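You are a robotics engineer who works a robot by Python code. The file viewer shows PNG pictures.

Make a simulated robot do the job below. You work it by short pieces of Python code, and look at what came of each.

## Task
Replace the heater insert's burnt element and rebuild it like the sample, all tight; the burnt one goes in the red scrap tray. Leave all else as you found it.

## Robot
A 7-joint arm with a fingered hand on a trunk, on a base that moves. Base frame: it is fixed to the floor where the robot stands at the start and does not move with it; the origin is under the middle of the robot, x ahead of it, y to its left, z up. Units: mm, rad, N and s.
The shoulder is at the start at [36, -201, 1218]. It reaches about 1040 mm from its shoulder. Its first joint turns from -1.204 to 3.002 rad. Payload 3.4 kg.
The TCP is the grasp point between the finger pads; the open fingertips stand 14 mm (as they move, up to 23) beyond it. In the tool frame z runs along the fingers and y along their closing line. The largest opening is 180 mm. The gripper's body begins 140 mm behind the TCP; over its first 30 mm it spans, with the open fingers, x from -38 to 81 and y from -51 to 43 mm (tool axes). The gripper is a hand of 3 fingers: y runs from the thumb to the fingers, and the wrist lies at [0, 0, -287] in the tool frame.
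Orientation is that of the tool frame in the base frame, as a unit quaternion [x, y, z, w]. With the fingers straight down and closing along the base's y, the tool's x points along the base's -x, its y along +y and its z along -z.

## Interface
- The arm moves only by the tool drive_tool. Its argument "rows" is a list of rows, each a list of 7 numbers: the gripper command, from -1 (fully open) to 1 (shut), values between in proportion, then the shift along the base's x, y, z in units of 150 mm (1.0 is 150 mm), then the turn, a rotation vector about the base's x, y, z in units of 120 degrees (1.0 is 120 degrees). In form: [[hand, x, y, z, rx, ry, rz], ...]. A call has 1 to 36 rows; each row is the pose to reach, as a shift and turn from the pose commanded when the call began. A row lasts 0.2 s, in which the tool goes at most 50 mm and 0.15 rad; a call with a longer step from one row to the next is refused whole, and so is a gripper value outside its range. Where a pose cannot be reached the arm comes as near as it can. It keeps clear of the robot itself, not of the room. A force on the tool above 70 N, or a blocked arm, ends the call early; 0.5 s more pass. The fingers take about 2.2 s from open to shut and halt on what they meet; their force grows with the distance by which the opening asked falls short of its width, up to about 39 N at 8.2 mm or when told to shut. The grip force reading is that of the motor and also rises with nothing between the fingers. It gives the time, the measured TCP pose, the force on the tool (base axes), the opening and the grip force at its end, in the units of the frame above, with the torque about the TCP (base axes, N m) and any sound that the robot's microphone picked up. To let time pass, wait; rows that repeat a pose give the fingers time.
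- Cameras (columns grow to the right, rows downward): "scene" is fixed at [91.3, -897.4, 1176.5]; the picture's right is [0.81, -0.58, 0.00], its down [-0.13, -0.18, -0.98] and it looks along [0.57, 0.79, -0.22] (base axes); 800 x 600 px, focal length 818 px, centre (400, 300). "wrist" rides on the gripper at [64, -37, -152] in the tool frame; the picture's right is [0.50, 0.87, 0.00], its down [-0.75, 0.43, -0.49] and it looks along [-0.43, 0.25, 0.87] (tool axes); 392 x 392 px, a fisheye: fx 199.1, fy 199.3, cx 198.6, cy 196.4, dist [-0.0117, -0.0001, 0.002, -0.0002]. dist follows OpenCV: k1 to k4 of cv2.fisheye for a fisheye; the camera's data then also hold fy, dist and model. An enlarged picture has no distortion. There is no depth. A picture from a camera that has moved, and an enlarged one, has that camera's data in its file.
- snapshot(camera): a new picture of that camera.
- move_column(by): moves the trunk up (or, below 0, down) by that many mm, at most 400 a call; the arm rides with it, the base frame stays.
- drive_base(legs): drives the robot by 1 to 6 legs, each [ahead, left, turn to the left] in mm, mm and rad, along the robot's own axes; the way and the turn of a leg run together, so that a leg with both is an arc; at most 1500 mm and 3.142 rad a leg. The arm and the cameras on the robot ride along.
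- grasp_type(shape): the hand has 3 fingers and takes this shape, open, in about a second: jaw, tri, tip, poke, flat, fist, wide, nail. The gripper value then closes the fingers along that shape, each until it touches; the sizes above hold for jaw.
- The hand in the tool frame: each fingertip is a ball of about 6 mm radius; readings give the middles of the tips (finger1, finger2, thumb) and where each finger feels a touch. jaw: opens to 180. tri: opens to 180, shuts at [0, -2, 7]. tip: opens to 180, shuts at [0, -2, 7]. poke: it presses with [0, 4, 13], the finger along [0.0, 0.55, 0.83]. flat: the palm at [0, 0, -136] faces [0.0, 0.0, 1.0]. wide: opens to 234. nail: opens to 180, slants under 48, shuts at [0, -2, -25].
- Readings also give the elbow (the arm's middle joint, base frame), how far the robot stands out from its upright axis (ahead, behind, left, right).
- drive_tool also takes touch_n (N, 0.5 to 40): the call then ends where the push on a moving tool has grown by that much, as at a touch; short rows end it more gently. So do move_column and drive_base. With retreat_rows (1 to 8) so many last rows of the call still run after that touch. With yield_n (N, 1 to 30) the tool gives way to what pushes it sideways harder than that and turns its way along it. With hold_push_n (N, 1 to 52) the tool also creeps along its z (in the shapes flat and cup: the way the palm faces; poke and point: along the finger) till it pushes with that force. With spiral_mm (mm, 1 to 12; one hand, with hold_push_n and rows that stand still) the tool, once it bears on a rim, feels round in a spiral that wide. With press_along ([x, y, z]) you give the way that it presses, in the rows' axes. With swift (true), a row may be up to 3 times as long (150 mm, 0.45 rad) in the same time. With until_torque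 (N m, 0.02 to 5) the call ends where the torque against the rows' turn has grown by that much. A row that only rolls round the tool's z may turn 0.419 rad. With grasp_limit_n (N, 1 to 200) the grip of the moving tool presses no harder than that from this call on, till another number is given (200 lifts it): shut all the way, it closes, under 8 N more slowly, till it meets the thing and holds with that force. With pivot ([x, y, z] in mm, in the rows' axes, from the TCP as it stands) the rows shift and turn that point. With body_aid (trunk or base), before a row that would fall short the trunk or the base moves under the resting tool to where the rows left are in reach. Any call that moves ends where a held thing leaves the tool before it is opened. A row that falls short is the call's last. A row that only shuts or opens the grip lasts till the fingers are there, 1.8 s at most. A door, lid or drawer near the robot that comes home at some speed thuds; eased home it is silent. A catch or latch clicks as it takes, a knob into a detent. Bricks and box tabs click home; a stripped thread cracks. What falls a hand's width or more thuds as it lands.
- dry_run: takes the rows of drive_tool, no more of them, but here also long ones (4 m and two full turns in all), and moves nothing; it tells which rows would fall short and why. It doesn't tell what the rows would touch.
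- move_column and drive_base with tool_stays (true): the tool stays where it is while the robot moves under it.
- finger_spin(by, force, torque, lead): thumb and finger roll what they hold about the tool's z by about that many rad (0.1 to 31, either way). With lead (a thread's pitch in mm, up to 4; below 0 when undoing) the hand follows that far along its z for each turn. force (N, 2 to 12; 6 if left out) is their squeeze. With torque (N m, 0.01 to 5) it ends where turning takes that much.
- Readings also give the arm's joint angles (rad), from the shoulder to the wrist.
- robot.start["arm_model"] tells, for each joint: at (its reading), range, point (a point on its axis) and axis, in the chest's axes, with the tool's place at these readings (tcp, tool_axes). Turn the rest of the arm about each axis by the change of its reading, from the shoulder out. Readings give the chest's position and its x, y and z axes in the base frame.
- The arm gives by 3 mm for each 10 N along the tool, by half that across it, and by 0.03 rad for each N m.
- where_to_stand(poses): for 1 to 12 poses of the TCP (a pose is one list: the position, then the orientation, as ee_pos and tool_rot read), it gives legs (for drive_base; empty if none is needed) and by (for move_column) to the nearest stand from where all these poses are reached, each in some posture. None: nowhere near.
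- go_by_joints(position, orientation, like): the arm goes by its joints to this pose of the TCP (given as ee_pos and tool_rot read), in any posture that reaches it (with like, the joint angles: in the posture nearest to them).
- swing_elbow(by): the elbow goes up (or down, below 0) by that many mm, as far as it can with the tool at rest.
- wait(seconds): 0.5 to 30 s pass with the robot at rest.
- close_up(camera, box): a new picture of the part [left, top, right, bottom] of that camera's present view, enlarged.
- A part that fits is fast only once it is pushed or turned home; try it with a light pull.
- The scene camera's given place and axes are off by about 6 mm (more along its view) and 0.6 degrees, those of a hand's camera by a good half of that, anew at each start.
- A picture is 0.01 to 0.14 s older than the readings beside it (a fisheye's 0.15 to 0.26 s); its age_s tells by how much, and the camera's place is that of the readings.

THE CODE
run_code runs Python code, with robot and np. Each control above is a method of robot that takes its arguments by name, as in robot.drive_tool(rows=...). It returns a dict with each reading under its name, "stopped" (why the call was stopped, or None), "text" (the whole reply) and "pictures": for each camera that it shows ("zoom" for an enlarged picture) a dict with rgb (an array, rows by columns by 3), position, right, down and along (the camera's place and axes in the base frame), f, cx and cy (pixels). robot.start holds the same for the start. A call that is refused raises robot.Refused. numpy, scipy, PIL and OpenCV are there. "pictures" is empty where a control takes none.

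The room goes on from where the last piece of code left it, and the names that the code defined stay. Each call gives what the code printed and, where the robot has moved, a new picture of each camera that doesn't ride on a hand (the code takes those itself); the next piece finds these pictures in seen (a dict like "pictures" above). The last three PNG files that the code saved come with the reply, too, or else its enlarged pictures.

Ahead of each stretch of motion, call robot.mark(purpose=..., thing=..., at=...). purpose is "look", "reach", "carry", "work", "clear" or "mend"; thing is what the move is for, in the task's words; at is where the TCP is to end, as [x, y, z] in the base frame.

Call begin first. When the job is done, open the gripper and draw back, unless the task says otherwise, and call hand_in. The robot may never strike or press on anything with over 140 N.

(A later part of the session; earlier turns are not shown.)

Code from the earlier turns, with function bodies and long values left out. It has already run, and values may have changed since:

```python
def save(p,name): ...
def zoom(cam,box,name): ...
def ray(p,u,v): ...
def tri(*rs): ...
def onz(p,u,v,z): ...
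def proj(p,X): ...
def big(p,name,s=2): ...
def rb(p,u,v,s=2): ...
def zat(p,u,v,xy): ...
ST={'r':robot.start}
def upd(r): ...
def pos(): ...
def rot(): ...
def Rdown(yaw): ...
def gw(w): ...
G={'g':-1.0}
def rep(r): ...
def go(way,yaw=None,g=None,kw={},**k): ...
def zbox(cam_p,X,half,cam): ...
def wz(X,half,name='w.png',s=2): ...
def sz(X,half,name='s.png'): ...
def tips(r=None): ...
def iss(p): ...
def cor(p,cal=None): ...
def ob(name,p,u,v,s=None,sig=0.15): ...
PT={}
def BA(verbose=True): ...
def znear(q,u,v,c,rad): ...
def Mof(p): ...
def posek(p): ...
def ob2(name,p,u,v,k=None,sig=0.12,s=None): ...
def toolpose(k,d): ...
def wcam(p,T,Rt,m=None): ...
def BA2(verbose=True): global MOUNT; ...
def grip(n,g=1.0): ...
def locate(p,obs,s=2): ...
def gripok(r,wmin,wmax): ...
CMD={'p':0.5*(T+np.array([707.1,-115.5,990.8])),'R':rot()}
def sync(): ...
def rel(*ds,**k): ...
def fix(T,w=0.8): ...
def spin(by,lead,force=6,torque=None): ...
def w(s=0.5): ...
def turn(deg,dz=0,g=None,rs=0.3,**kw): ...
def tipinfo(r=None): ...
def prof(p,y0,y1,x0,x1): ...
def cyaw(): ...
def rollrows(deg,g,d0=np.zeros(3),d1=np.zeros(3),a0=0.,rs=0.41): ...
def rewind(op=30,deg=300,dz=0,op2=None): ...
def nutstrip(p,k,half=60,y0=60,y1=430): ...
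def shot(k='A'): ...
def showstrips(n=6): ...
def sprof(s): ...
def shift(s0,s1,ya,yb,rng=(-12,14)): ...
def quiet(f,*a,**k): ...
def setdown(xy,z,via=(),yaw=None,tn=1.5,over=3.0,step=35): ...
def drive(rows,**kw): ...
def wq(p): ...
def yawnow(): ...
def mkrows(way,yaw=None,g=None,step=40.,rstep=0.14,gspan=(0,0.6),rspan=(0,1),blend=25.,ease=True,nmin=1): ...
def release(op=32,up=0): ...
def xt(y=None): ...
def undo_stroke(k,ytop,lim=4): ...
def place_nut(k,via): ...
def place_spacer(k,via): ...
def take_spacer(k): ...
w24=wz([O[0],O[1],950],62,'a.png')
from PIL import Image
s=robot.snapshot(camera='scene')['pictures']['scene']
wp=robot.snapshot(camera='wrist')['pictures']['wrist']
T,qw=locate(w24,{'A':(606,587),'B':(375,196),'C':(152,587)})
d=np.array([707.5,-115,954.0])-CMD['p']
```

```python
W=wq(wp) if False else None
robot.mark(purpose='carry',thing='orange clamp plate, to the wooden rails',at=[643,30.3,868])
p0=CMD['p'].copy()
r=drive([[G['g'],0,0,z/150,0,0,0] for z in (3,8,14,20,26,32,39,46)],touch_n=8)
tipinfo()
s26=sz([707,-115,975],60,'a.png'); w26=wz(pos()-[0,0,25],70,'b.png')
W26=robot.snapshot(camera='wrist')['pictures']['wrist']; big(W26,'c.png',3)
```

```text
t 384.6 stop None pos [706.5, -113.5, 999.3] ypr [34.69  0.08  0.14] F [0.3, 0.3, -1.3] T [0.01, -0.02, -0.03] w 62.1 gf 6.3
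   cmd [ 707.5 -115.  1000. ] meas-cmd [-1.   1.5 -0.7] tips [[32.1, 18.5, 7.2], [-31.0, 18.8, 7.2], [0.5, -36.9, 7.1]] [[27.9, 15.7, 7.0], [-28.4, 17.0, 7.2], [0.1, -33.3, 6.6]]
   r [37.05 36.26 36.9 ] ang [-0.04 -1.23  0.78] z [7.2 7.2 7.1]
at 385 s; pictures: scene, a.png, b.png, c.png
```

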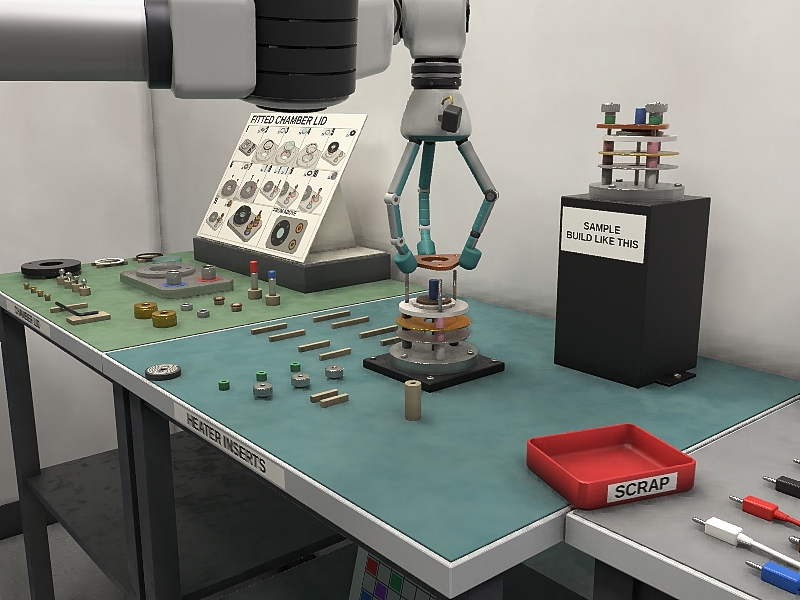

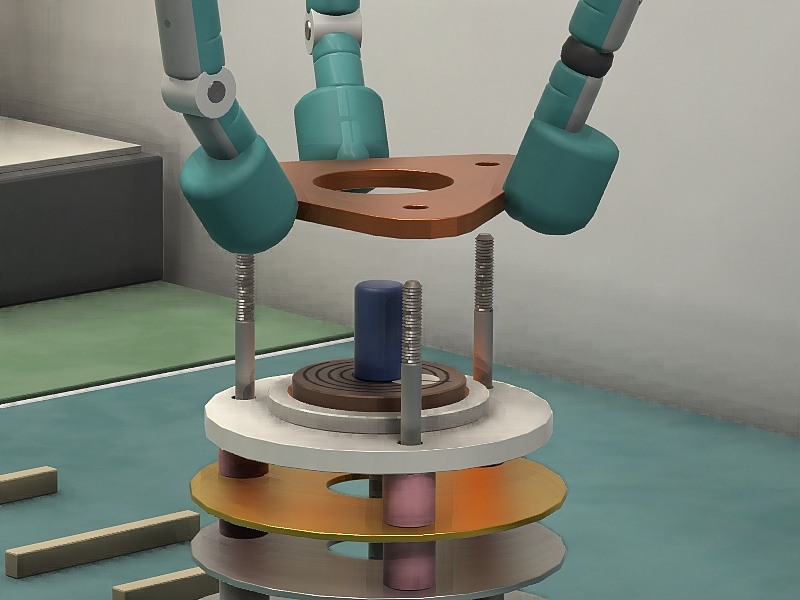

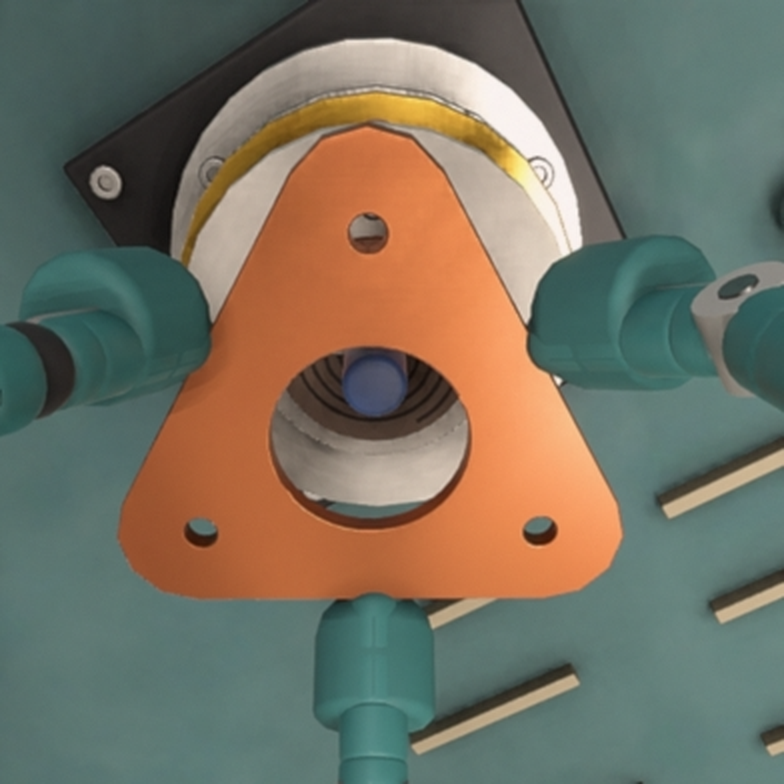

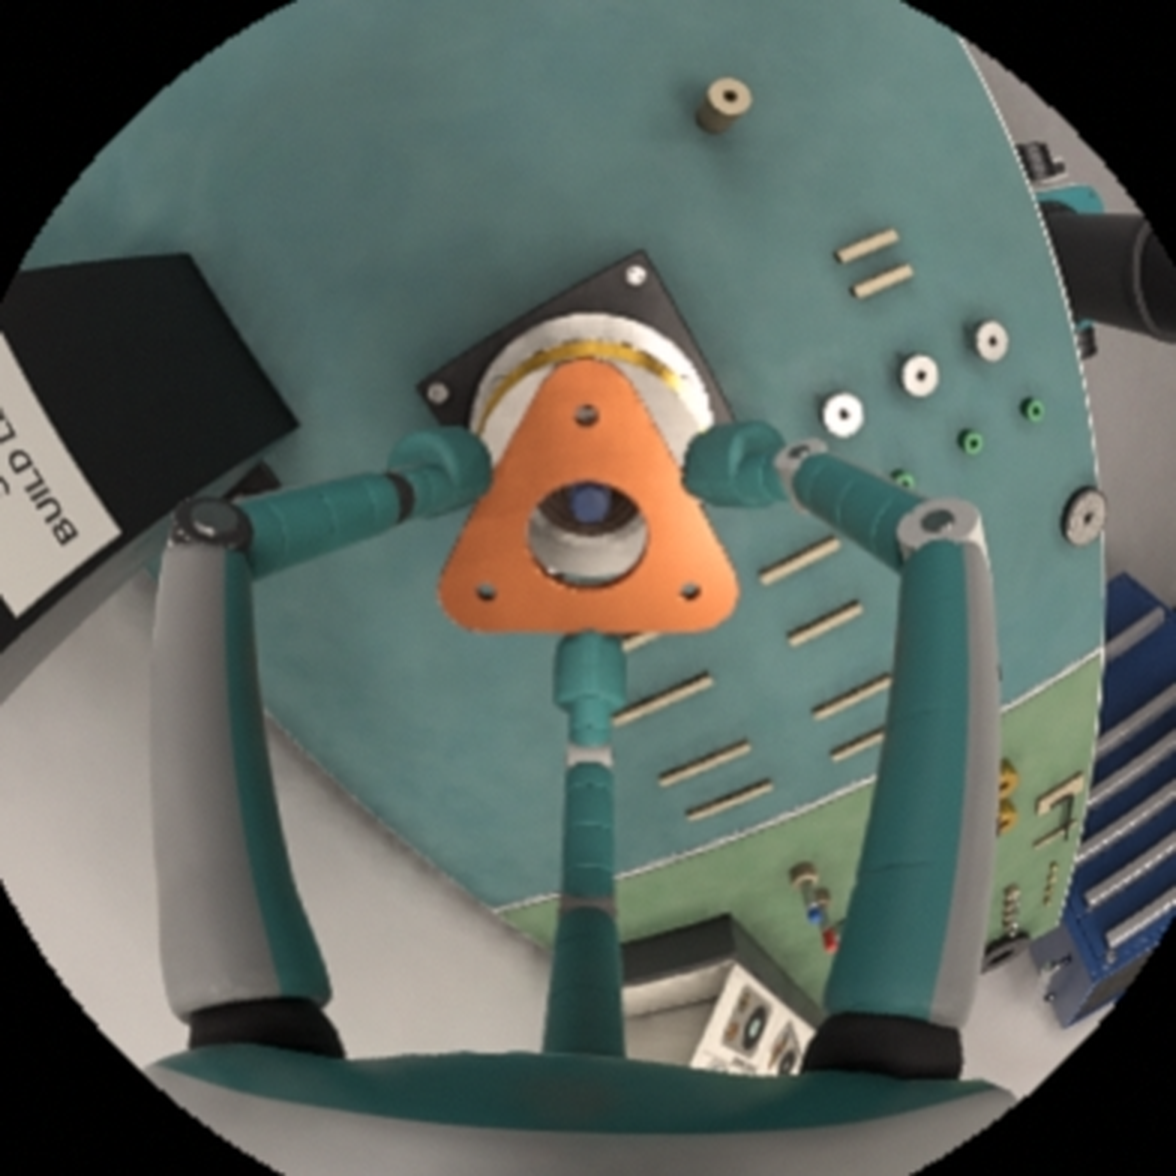

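```python
q=wq(W26)
for nm,(u,v) in {'p3a_near':(712,679),'p3a_far':(615,720),'r1f':(762,580),'r2f':(790,641),'r2n':(860,606),'p4n':(748,746),'p4f':(661,781)}.items():
    print(nm,onz(q,u/3-0.33,v/3-0.33,858))
r=setdown([643,30.3],867.3,via=[[690,-75,1002],[655,0,985]],tn=2.0,over=3.0,step=35)
tipinfo()
s27=sz([643,30,865],60,'a.png'); w27=wz(pos()-[0,0,9],70,'b.png')
```

```text
p3a_near [706.21  60.99 858.  ]
p3a_far [775.06  65.19 858.  ]
r1f [655.94   6.64 858.  ]
r2f [652.05  55.62 858.  ]
r2n [603.08  51.43 858.  ]
p4n [702.3  129.96 858.  ]
p4f [769.9  134.58 858.  ]
t 386.9 stop None pos [641.5, 32.0, 872.7] ypr [34.66 -0.18  0.18] F [0.5, -0.3, -1.1] T [-0.01, 0.0, 0.04] w 63.0 gf 6.0
   cmd [643.   30.3 873.3] meas-cmd [-1.5  1.7 -0.6] tips [[31.1, 19.5, 7.1], [-31.0, 18.8, 7.2], [0.5, -36.9, 7.1]] [[27.6, 16.1, 7.1], [-29.0, 16.3, 7.0], [-0.4, -32.3, 6.5]]
t 388.2 stop stopped in row 3: the force on the tool changed by as much as was asked; the commanded pose now lies on the row's line, as far along as the tool got pos [639.9, 32.0, 868.4] ypr [34.66 -0.18  0.18] F [0.2, 0.0, -0.9] T [0.02, 0.02, 0.02] w 63.1 gf 6.0
   cmd [643.   30.3 868.4] meas-cmd [-3.1  1.7  0. ] tips [[31.7, 17.9, 6.9], [-31.0, 18.8, 7.2], [0.5, -36.9, 7.1]] [[28.7, 16.5, 6.5], [-28.0, 16.4, 7.0], [0.8, -32.6, 6.5]]
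   r [36.4  36.26 36.9 ] ang [-0.55 -1.23  0.78] z [6.9 7.2 7.1]
at 388 s; pictures: scene, a.png, b.png
```

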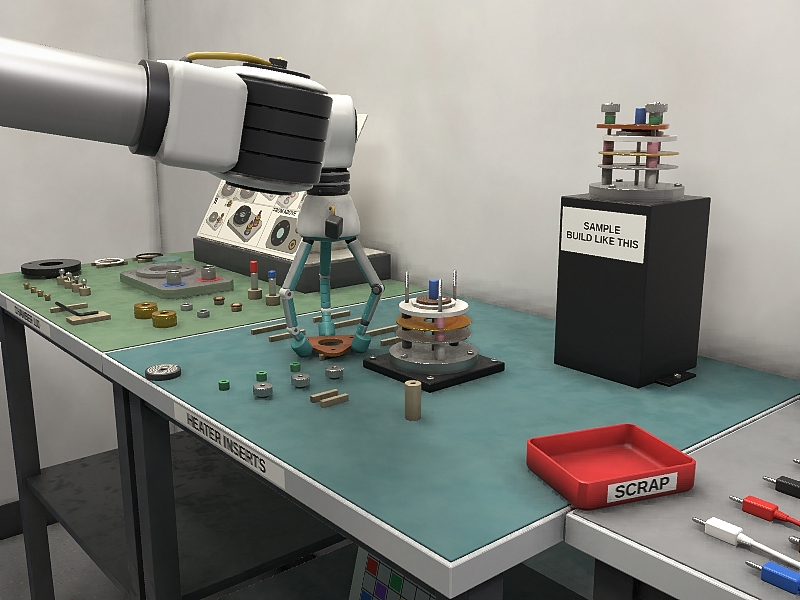

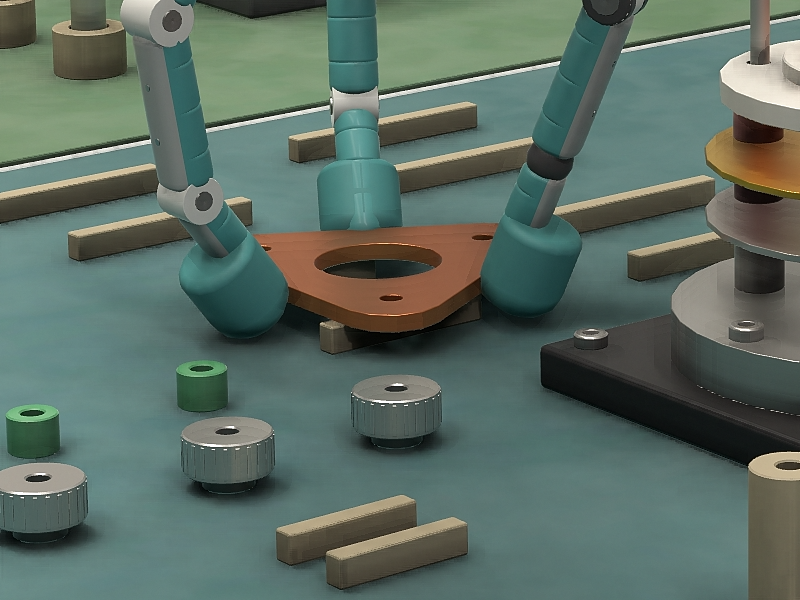

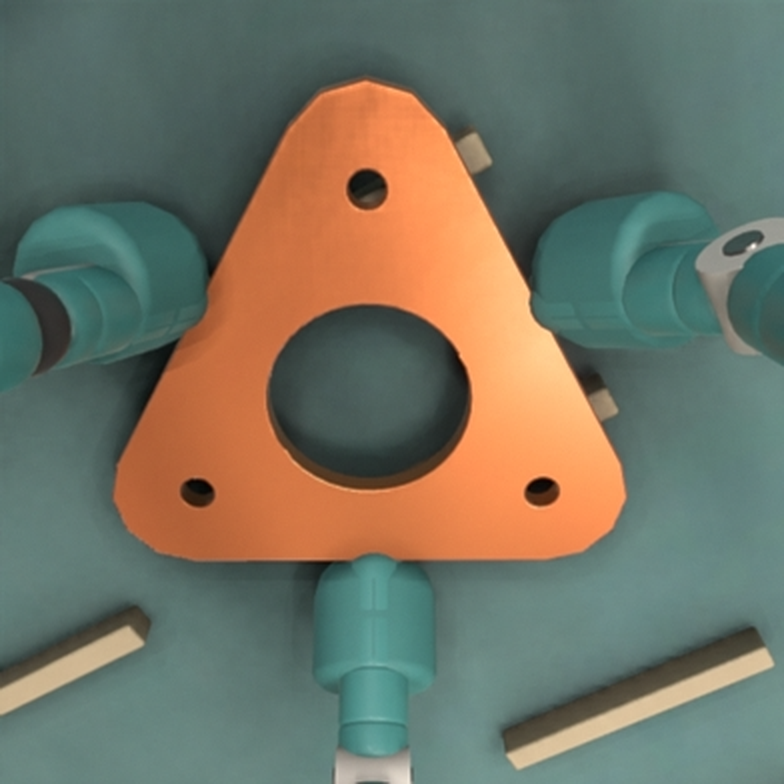

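```python
r=drive([[G['g'],2/150,-1/150,-0.5/150,0,0,0],[G['g'],3.5/150,-1.5/150,-1.5/150,0,0,0],[G['g'],3.5/150,-1.5/150,-3/150,0,0,0]],touch_n=2.0)
tipinfo()
s28=sz([643,30,865],45,'a.png')
```

```text
t 389.6 stop stopped in row 3: the force on the tool changed by as much as was asked; the commanded pose now lies on the row's line, as far along as the tool got pos [643.4, 29.0, 866.1] ypr [34.66 -0.18  0.18] F [-0.8, 1.0, 0.0] T [-0.01, 0.01, -0.01] w 63.2 gf 5.7
   cmd [644.53  29.65 867.09] meas-cmd [-1.13 -0.65 -0.99] tips [[31.7, 18.8, 7.1], [-31.4, 18.0, 6.6], [0.5, -36.9, 7.1]] [[28.2, 15.7, 6.9], [-29.0, 16.7, 7.0], [0.4, -33.1, 6.8]]
   r [36.86 36.19 36.9 ] ang [0.67 0.18 0.78] z [7.1 6.6 7.1]
at 390 s; pictures: scene, a.png
```

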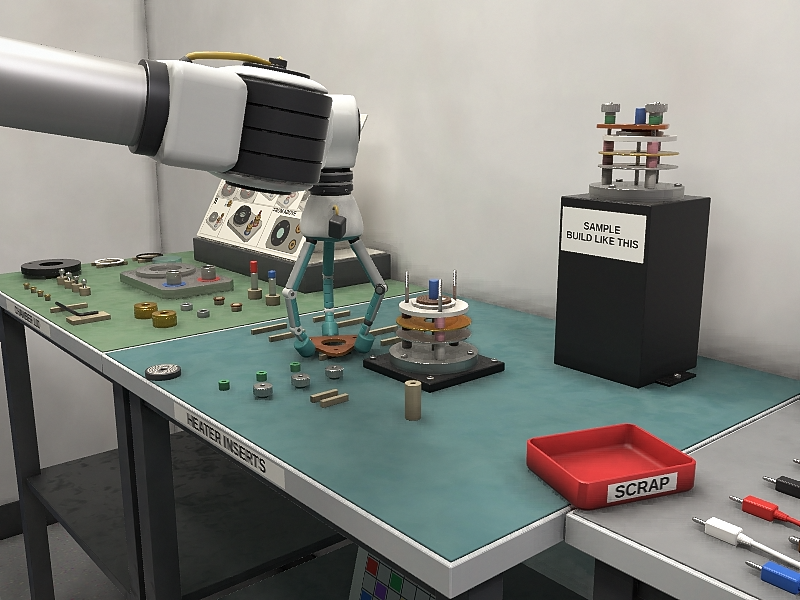

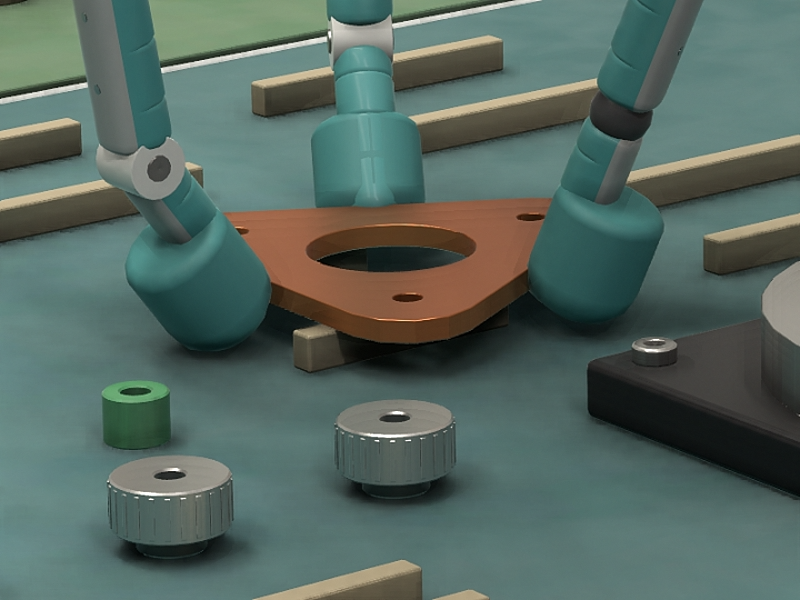

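```python
robot.mark(purpose='clear',thing='orange clamp plate',at=[644.5,29.6,900])
r=drive([[gw(78),0,0,0,0,0,0]])
wPL=wz(pos()-[0,0,9],70,'a.png'); qPL=wq(wPL); PLPOSE=(CMD['p'].copy(),pos().copy())
robot.mark(purpose='reach',thing='blue pin',at=[707.5,-115,960.5])
r=go([[644.5,29.6,910],[660,-5,1000],[707.5,-115,1015],[707.5,-115,985]],34.5,gw(24),gspan=(0.2,0.8),step=38)
w29=wz([707.5,-115,965],55,'b.png'); s29=sz([707,-115,960],45,'c.png')
print([np.round(proj(wq(w29),PT[k])*2,1) for k in 'ABC'],np.round(proj(wq(w29),PT['pin'])*2,1))
```

```text
t 390.7 stop None pos [643.3, 28.9, 865.9] ypr [34.66 -0.32  0.26] F [-0.5, 0.4, 0.0] T [0.02, -0.01, 0.03] w 76.9 gf 0.1
   cmd [644.53  29.65 867.09] meas-cmd [-1.23 -0.75 -1.19] tips [[39.4, 22.1, 6.3], [-38.6, 21.5, 6.8], [0.1, -44.7, 7.4]] None
t 393.3 stop None pos [708.0, -115.0, 986.8] ypr [34.69 -0.25  0.4 ] F [-0.5, -0.8, 0.3] T [0.01, 0.0, 0.0] w 24.0 gf 0.1
   cmd [ 707.5 -115.   985. ] meas-cmd [ 0.5 -0.   1.8] tips [[14.8, 9.0, 6.6], [-16.0, 9.0, 7.1], [-0.7, -18.0, 7.4]] None
[array([593.6, 536.4]), array([372. , 147.2]), array([153.4, 536. ])] [374.1 399.4]
at 393 s; pictures: scene, a.png, b.png, c.png
```

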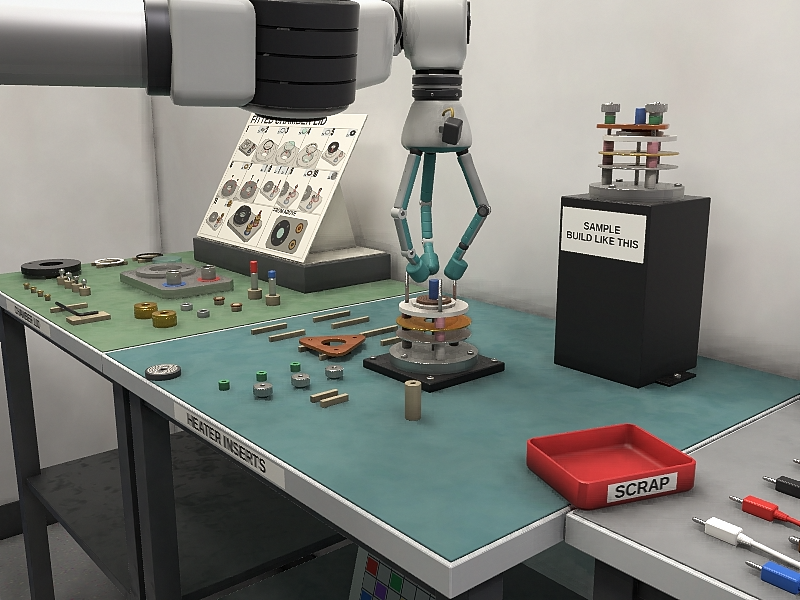

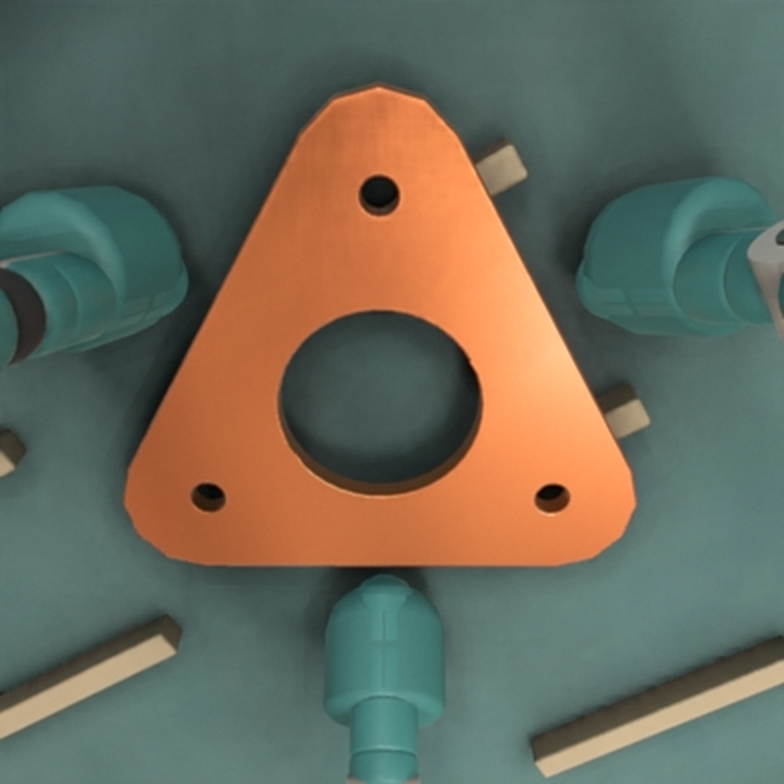

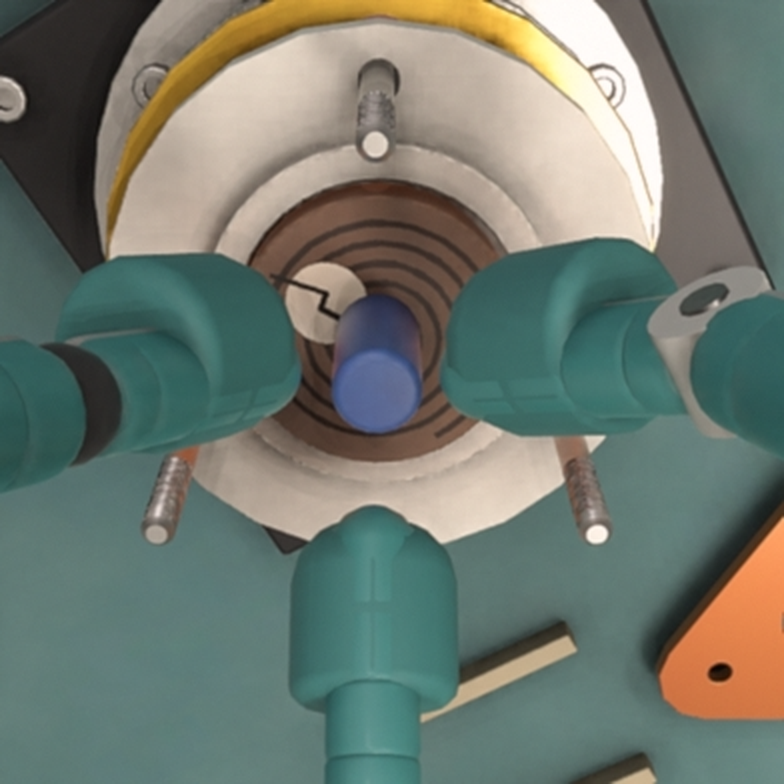

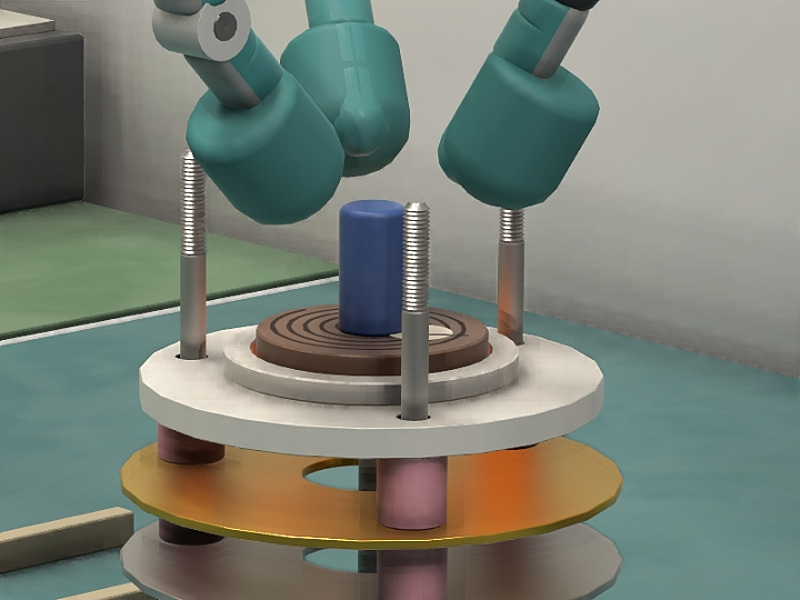

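```python
T,qw=locate(w29,{'A':(597,534),'B':(375,145),'C':(156,534)})
ptop=onz(qw,377/2,390/2,968.4); print('pin top',ptop)
fix(T,0.8)
tgt=np.array([ptop[0],ptop[1],961.5])
r=go([[tgt[0],tgt[1],975],tgt],step=10,blend=3,kw=dict(touch_n=3))
w30=wz([707.5,-115,965],55,'b.png'); s30=sz([707,-115,960],45,'c.png')
print([np.round(proj(wq(w30),PT[k])*2,1) for k in 'ABC'],np.round(proj(wq(w30),PT['pin'])*2,1))
```

```text
true tcp [ 708.49 -114.91  986.86] d [ 0.49  0.09  0.06  0.01 -0.   -0.02] cost 0.4
pin top [ 707.1  -115.67  968.4 ]
t 394.8 stop None pos [707.0, -117.1, 959.6] ypr [34.66 -0.21  0.29] F [1.5, 0.2, -0.4] T [-0.02, 0.0, -0.01] w 24.0 gf 0.0
   cmd [ 707.1  -115.67  961.5 ] meas-cmd [-0.1  -1.43 -1.9 ] tips [[14.8, 9.0, 6.6], [-16.0, 9.0, 7.1], [-0.7, -18.0, 7.4]] None
[array([627.2, 551.5]), array([369.4, 113.8]), array([116.6, 551. ])] [372.5 394.2]
at 395 s; pictures: scene, b.png, c.png
```

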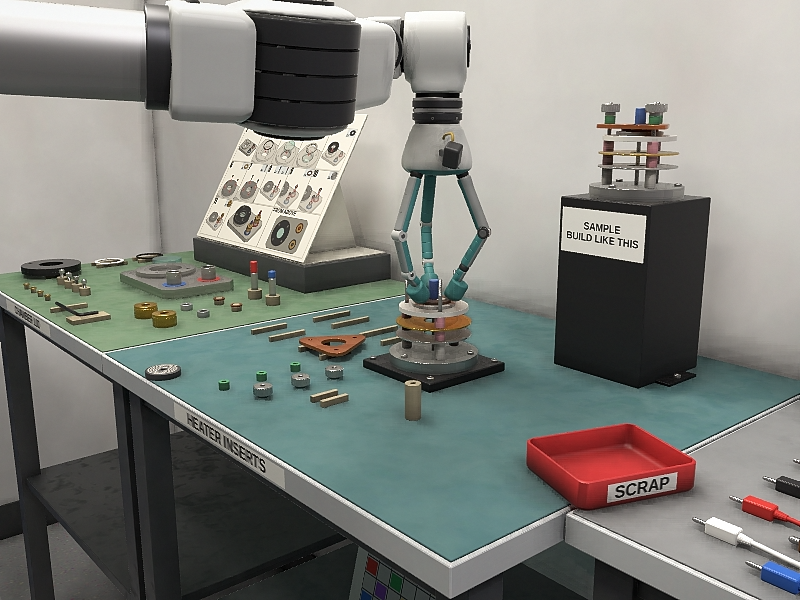

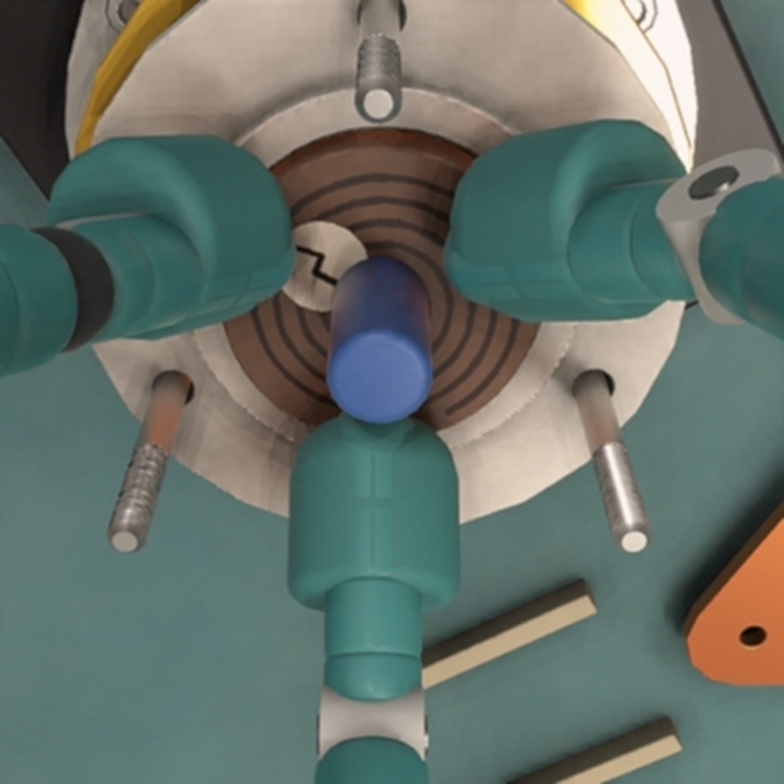

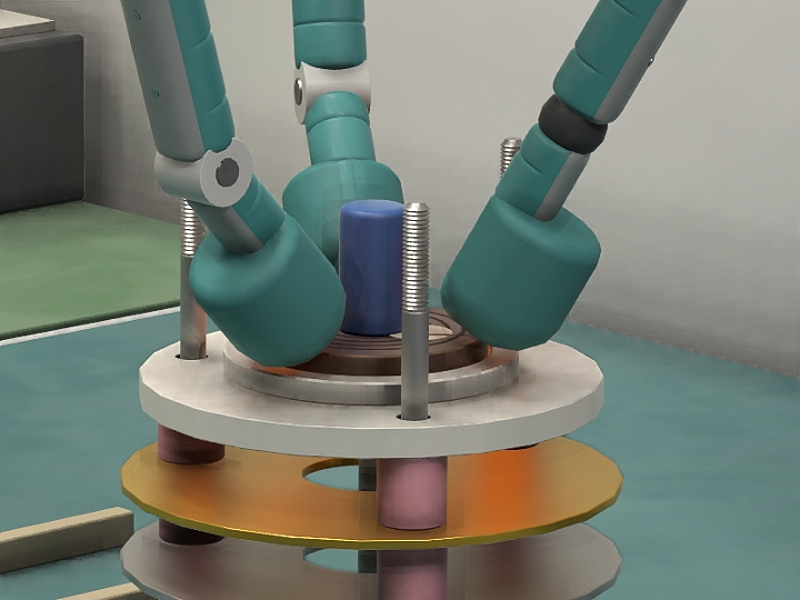

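```python
T,qw=locate(w30,{'A':(634,541),'B':(378,103),'C':(124,541)})
ptop=onz(qw,379/2,375/2,968.4); print('pin top',ptop)
fix(T,0.8)
d=np.array([ptop[0],ptop[1],961.3])-CMD['p']; print(d)
r=drive([[gw(19),*(d/150),0,0,0],[gw(6.5),*(d/150),0,0,0]],grasp_limit_n=5)
tipinfo()
w31=wz([707.5,-115,965],55,'b.png'); s31=sz([707,-115,960],45,'c.png')
```

```text
true tcp [ 708.17 -116.65  960.43] d [ 1.17  0.45  0.83  0.01  0.01 -0.01] cost 1.5
pin top [ 707.12 -115.82  968.4 ]
[-0.83  0.63  0.66]
t 395.9 stop None pos [706.6, -116.6, 960.0] ypr [34.66 -0.21  0.29] F [0.6, 0.7, 0.3] T [-0.02, 0.01, 0.01] w 10.0 gf 4.1
   cmd [ 707.12 -115.82  961.3 ] meas-cmd [-0.52 -0.78 -1.3 ] tips [[9.7, 5.2, 6.5], [-9.9, 6.4, 7.2], [-0.5, -10.0, 6.9]] [[5.0, 2.7, 6.2], [-5.6, 4.1, 7.5], [-1.1, -5.5, 6.7]]
   r [11.01 11.79 10.01] ang [-1.81 -2.88 -2.86] z [6.5 7.2 6.9]
at 396 s; pictures: scene, b.png, c.png
```

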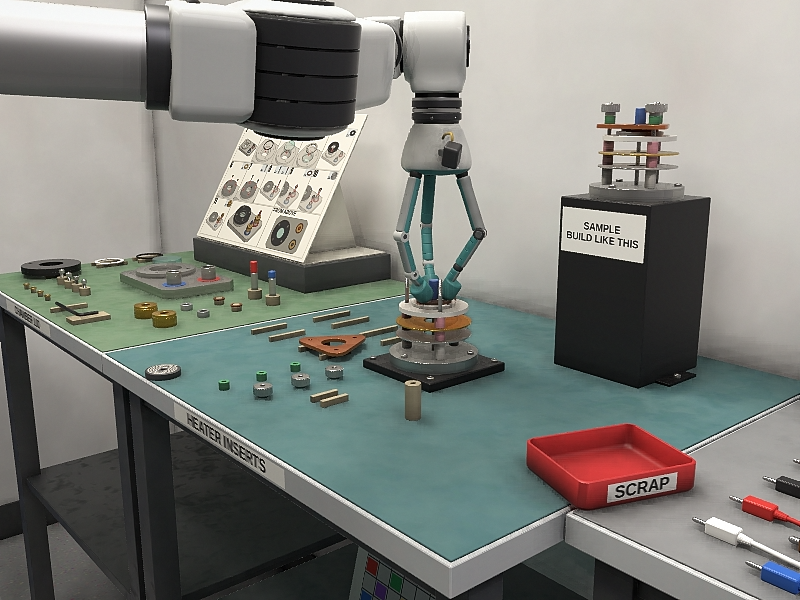

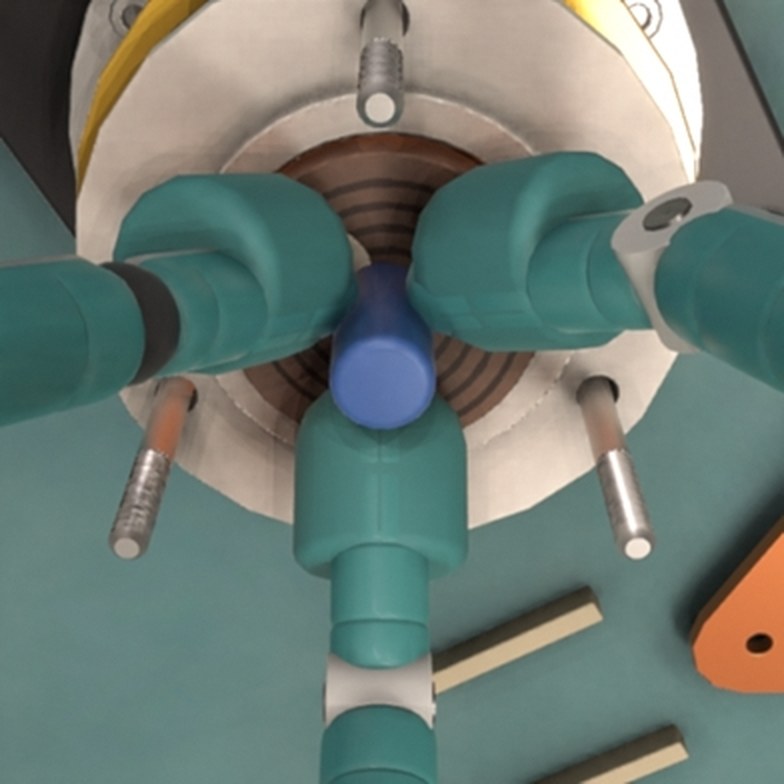

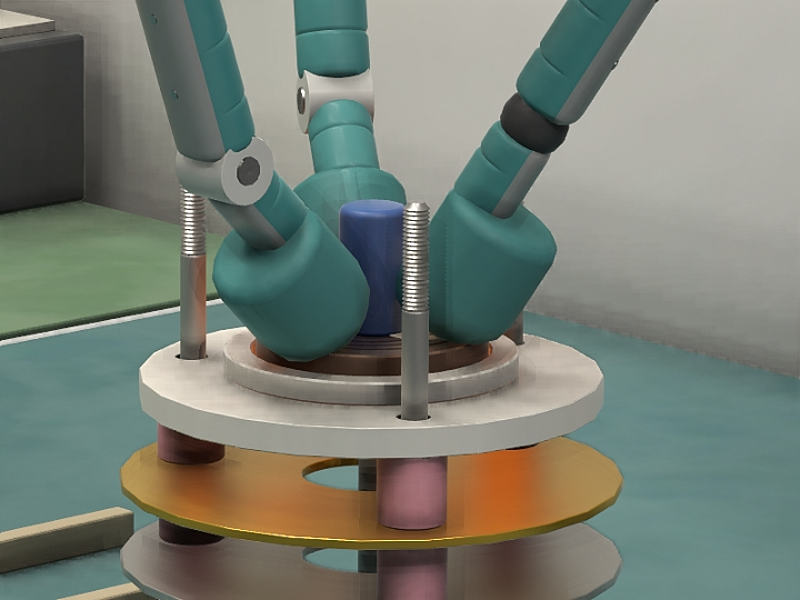

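```python
robot.mark(purpose='work',thing='blue pin, pull it out',at=[707.1,-115.8,1082])
r=drive([[G['g'],0,0,z/150,0,0,0] for z in (2,5,9,13,17,20)])
tipinfo()
w32=wz([707.5,-115,975],55,'b.png'); s32=sz([707,-115,960],45,'c.png')
```

```text
t 397.9 stop stopped in row 6: the held thing left the tool; the commanded pose is now the measured one pos [707.0, -114.4, 982.8] ypr [34.66 -0.21  0.29] F [0.3, -0.5, 0.2] T [0.01, -0.01, 0.01] w 6.9 gf 0.0
   cmd [ 707.  -114.4  982.8] meas-cmd [0. 0. 0.] tips [[8.1, 5.4, 6.9], [-7.9, 4.8, 6.6], [-0.5, -10.0, 6.9]] None
   r [ 9.73  9.24 10.01] ang [ 3.69 -1.28 -2.86] z [6.9 6.6 6.9]
at 398 s; pictures: scene, b.png, c.png
```

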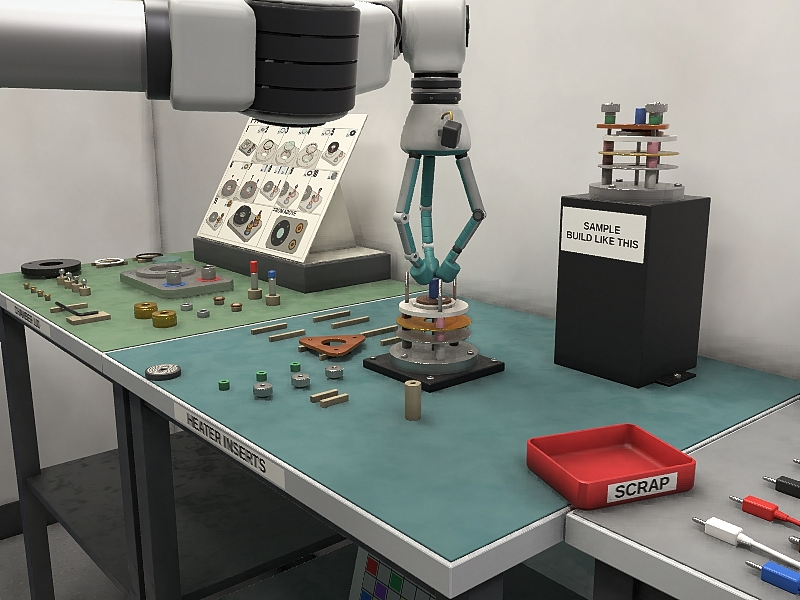

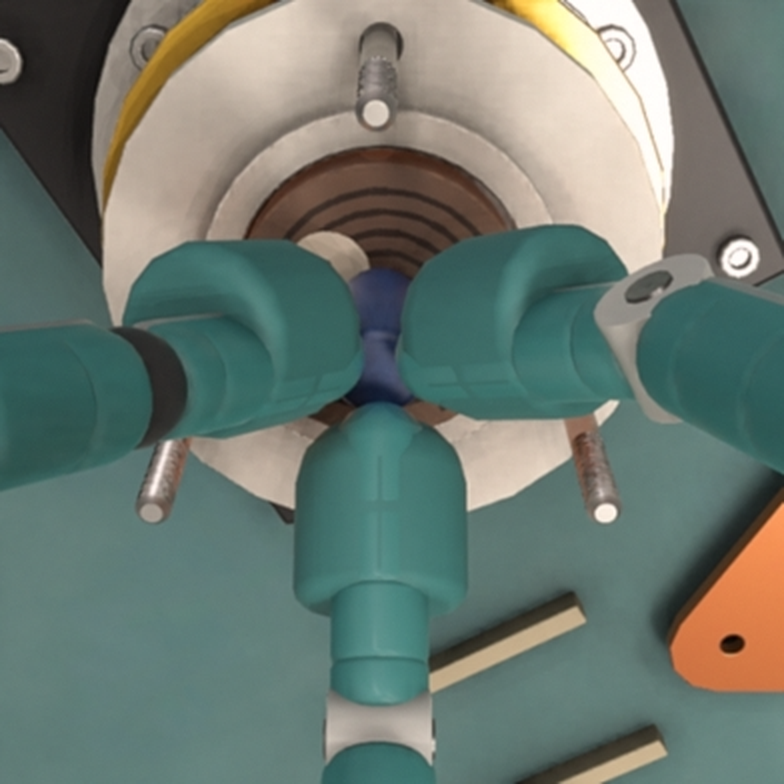

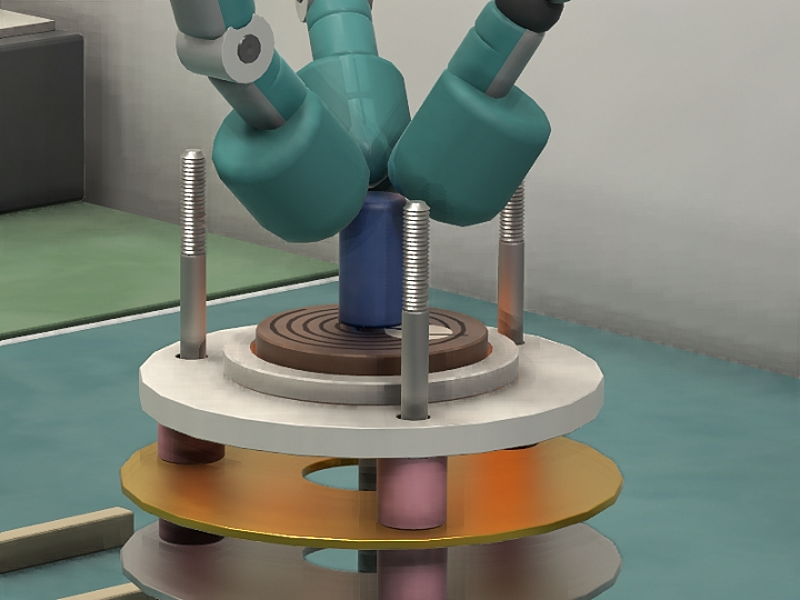

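```python
robot.mark(purpose='mend',thing='blue pin, grip it again after the slip',at=[707.1,-115.7,961.5])
CMD['p']=CMD['p']+np.array([0.5,0,0])
r=drive([[gw(22),0,0,0,0,0,0]])
r=go([[707.1,-115.4,975],[707.1,-115.4,961.8]],step=11,blend=3,kw=dict(touch_n=3))
w33=wz([707.5,-115,965],55,'b.png'); s33=sz([707,-115,960],45,'c.png')
print([np.round(proj(wq(w33),PT[k])*2,1) for k in 'ABC'],np.round(proj(wq(w33),PT['pin'])*2,1))
```

```text
t 398.5 stop None pos [707.0, -114.5, 983.0] ypr [34.66 -0.21  0.29] F [-0.4, 0.0, -0.1] T [0.0, -0.04, -0.02] w 22.2 gf 0.1
   cmd [ 707.5 -114.4  982.8] meas-cmd [-0.5 -0.1  0.2] tips [[15.3, 8.4, 7.0], [-14.8, 9.2, 6.8], [0.3, -17.4, 6.5]] None
t 399.9 stop None pos [705.7, -117.8, 961.1] ypr [34.66 -0.21  0.29] F [-0.3, 0.0, -0.3] T [0.01, -0.01, -0.02] w 22.5 gf 0.0
   cmd [ 707.1 -115.4  961.8] meas-cmd [-1.4 -2.4 -0.7] tips [[15.3, 8.4, 7.0], [-14.8, 9.2, 6.8], [-0.1, -17.6, 7.3]] None
[array([631.5, 560.4]), array([375.6, 129.4]), array([127.3, 560. ])] [379.9 405.1]
at 400 s; pictures: scene, b.png, c.png
```

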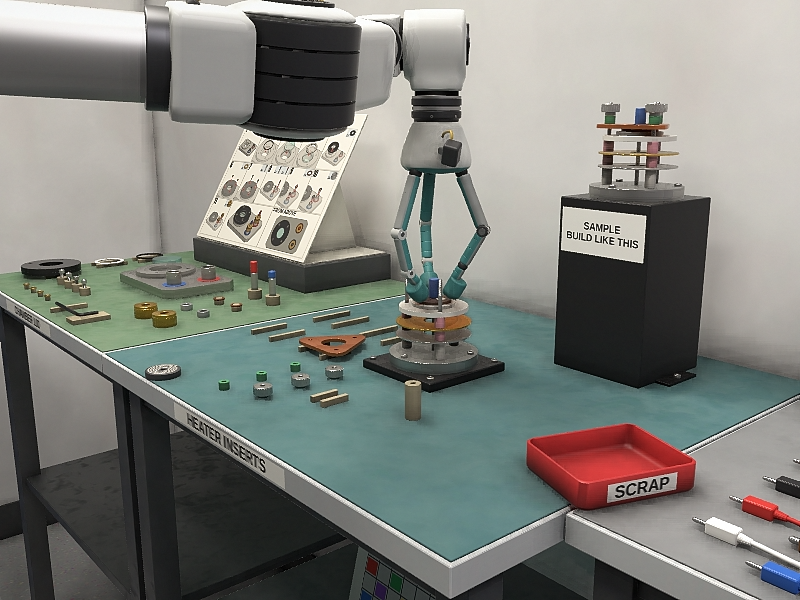

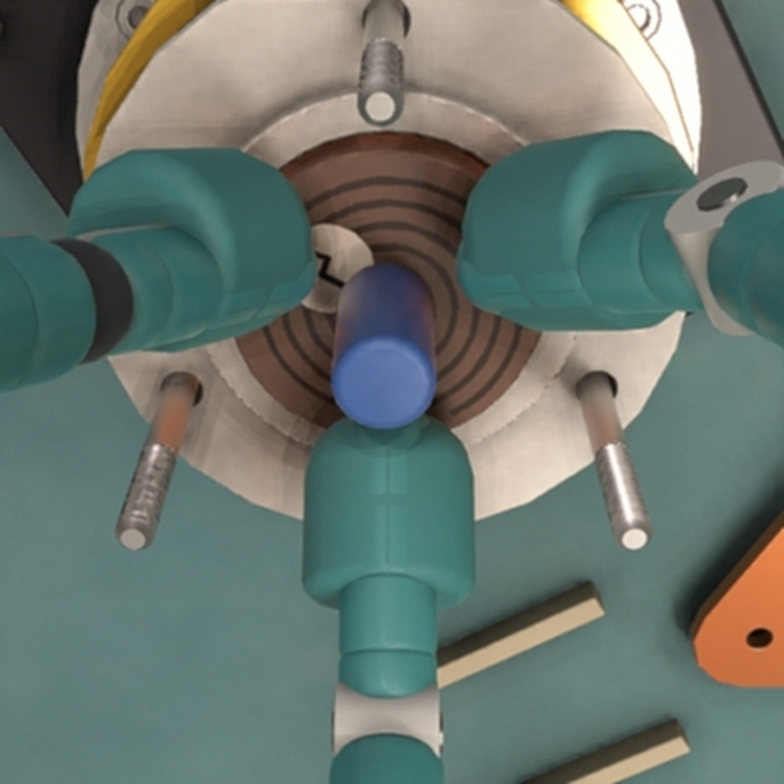

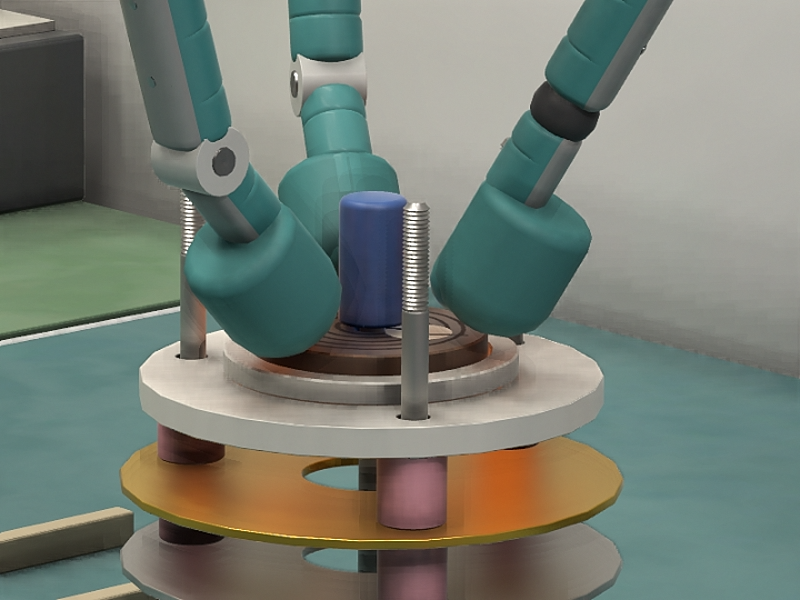

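```python
T,qw=locate(w33,{'A':(634,538),'B':(380,107),'C':(133,538)})
ptop=onz(qw,384/2,381/2,969.8); print('pin top',ptop)
fix(T,0.8)
d=np.array([ptop[0],ptop[1],961.5])-CMD['p']; print(d)
r=drive([[gw(18),*(d/150),0,0,0],[gw(4),*(d/150),0,0,0]],grasp_limit_n=7)
rad,ang,zz=tipinfo()
if abs(ang).max()<12 and rad.mean()>9:
    robot.mark(purpose='work',thing='blue pin, pull it out',at=[707.1,-115.8,1082])
    r=drive([[G['g'],0,-min(z/8,1)*1.5/150,z/150,0,0,0] for z in (1,4,8,12,16,20,24,28)],grasp_limit_n=12)
    tipinfo()
w34=wz([707.5,-115,985],55,'b.png'); s34=sz([707,-115,960],45,'c.png')
```

```text
true tcp [ 706.89 -116.39  963.24] d [ 1.19  1.41  2.14  0.01  0.   -0.02] cost 5.2
pin top [ 707.07 -115.66  969.8 ]
[ 0.14  0.53 -1.45]
t 401.3 stop None pos [706.5, -115.7, 960.7] ypr [34.69 -0.1   0.33] F [-0.4, 2.0, 0.6] T [0.01, 0.03, 0.01] w 15.2 gf 5.4
   cmd [ 707.07 -115.66  961.5 ] meas-cmd [-0.57 -0.04 -0.8 ] tips [[9.0, 5.4, 5.9], [-9.8, 5.7, 6.2], [-0.3, -12.7, 6.3]] [[4.9, 2.8, 6.0], [-6.4, 2.8, 6.0], [-1.4, -7.4, 5.8]]
   r [10.5  11.34 12.7 ] ang [ 0.96 -0.18 -1.35] z [5.9 6.2 6.3]
t 403.5 stop None pos [706.8, -117.6, 986.7] ypr [34.55 -0.25  0.4 ] F [-0.6, 1.1, -7.1] T [0.02, -0.01, 0.02] w 11.7 gf 11.7
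   cmd [ 707.07 -117.16  989.5 ] meas-cmd [-0.27 -0.44 -2.8 ] tips [[6.1, 2.0, 6.6], [-6.7, 3.3, 6.4], [-0.7, -8.4, 5.4]] [[4.7, 3.2, 6.0], [-5.7, 3.0, 5.7], [0.6, -6.8, 5.4]]
   r [6.42 7.47 8.43] ang [-11.85   3.78  -4.76] z [6.6 6.4 5.4]
at 404 s; pictures: scene, b.png, c.png
```

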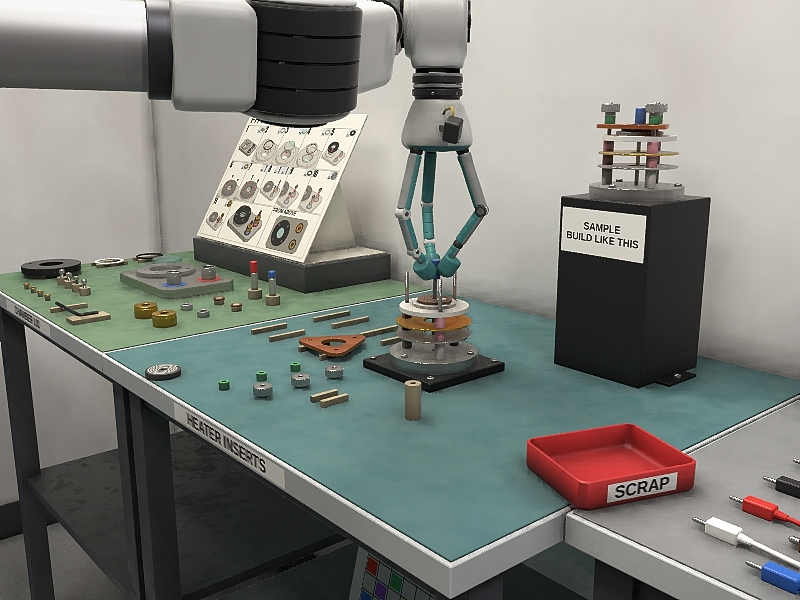

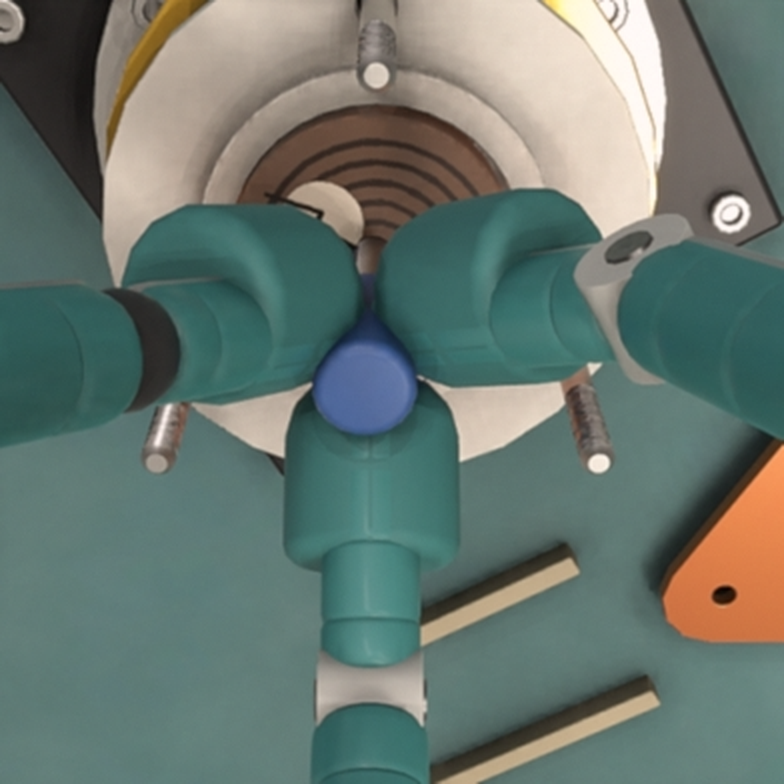

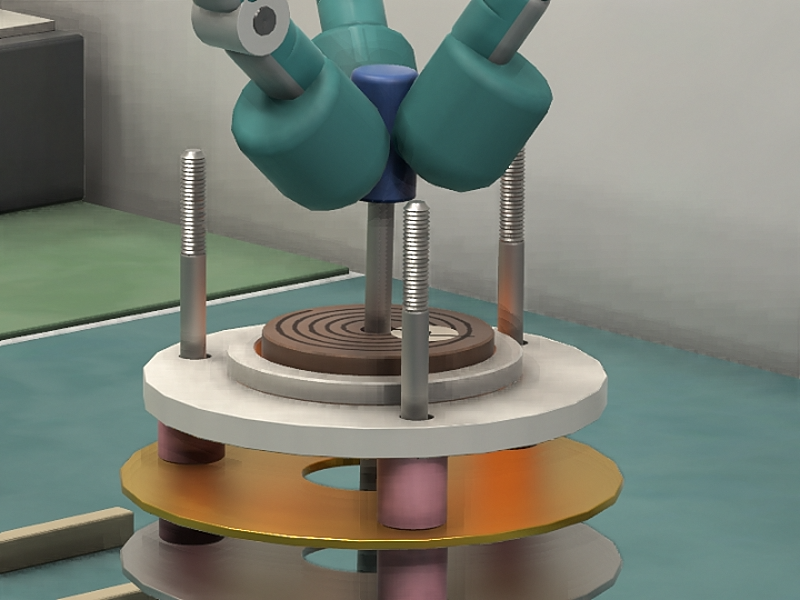

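```python
T,qw=locate(w34,{'A':(598,463),'B':(376,75),'C':(156,463)})
qs=cor(s34)
X=tri(ray(qs,385,71),ray(qw,364/2,386/2)); print('pin top',X)
print('pin top before', tri(ray(cor(s33),373,198),ray(locate(w33,{'A':(634,538),'B':(380,107),'C':(133,538)})[1],384/2,381/2)))
```

```text
true tcp [ 707.26 -117.71  987.34] d [ 0.46 -0.11  0.64  0.   -0.01  0.04] cost 0.7
pin top (array([ 707.35, -118.45,  994.08]), [0.08, 0.08])
true tcp [ 706.16 -117.79  966.51] d [ -0.64  -0.19 -20.19  -0.15   0.07   0.02] cost 290.7
pin top before (array([ 707.16, -115.39,  969.44]), [0.03, 0.03])
at 404 s; pictures: none, as the robot has not moved
```

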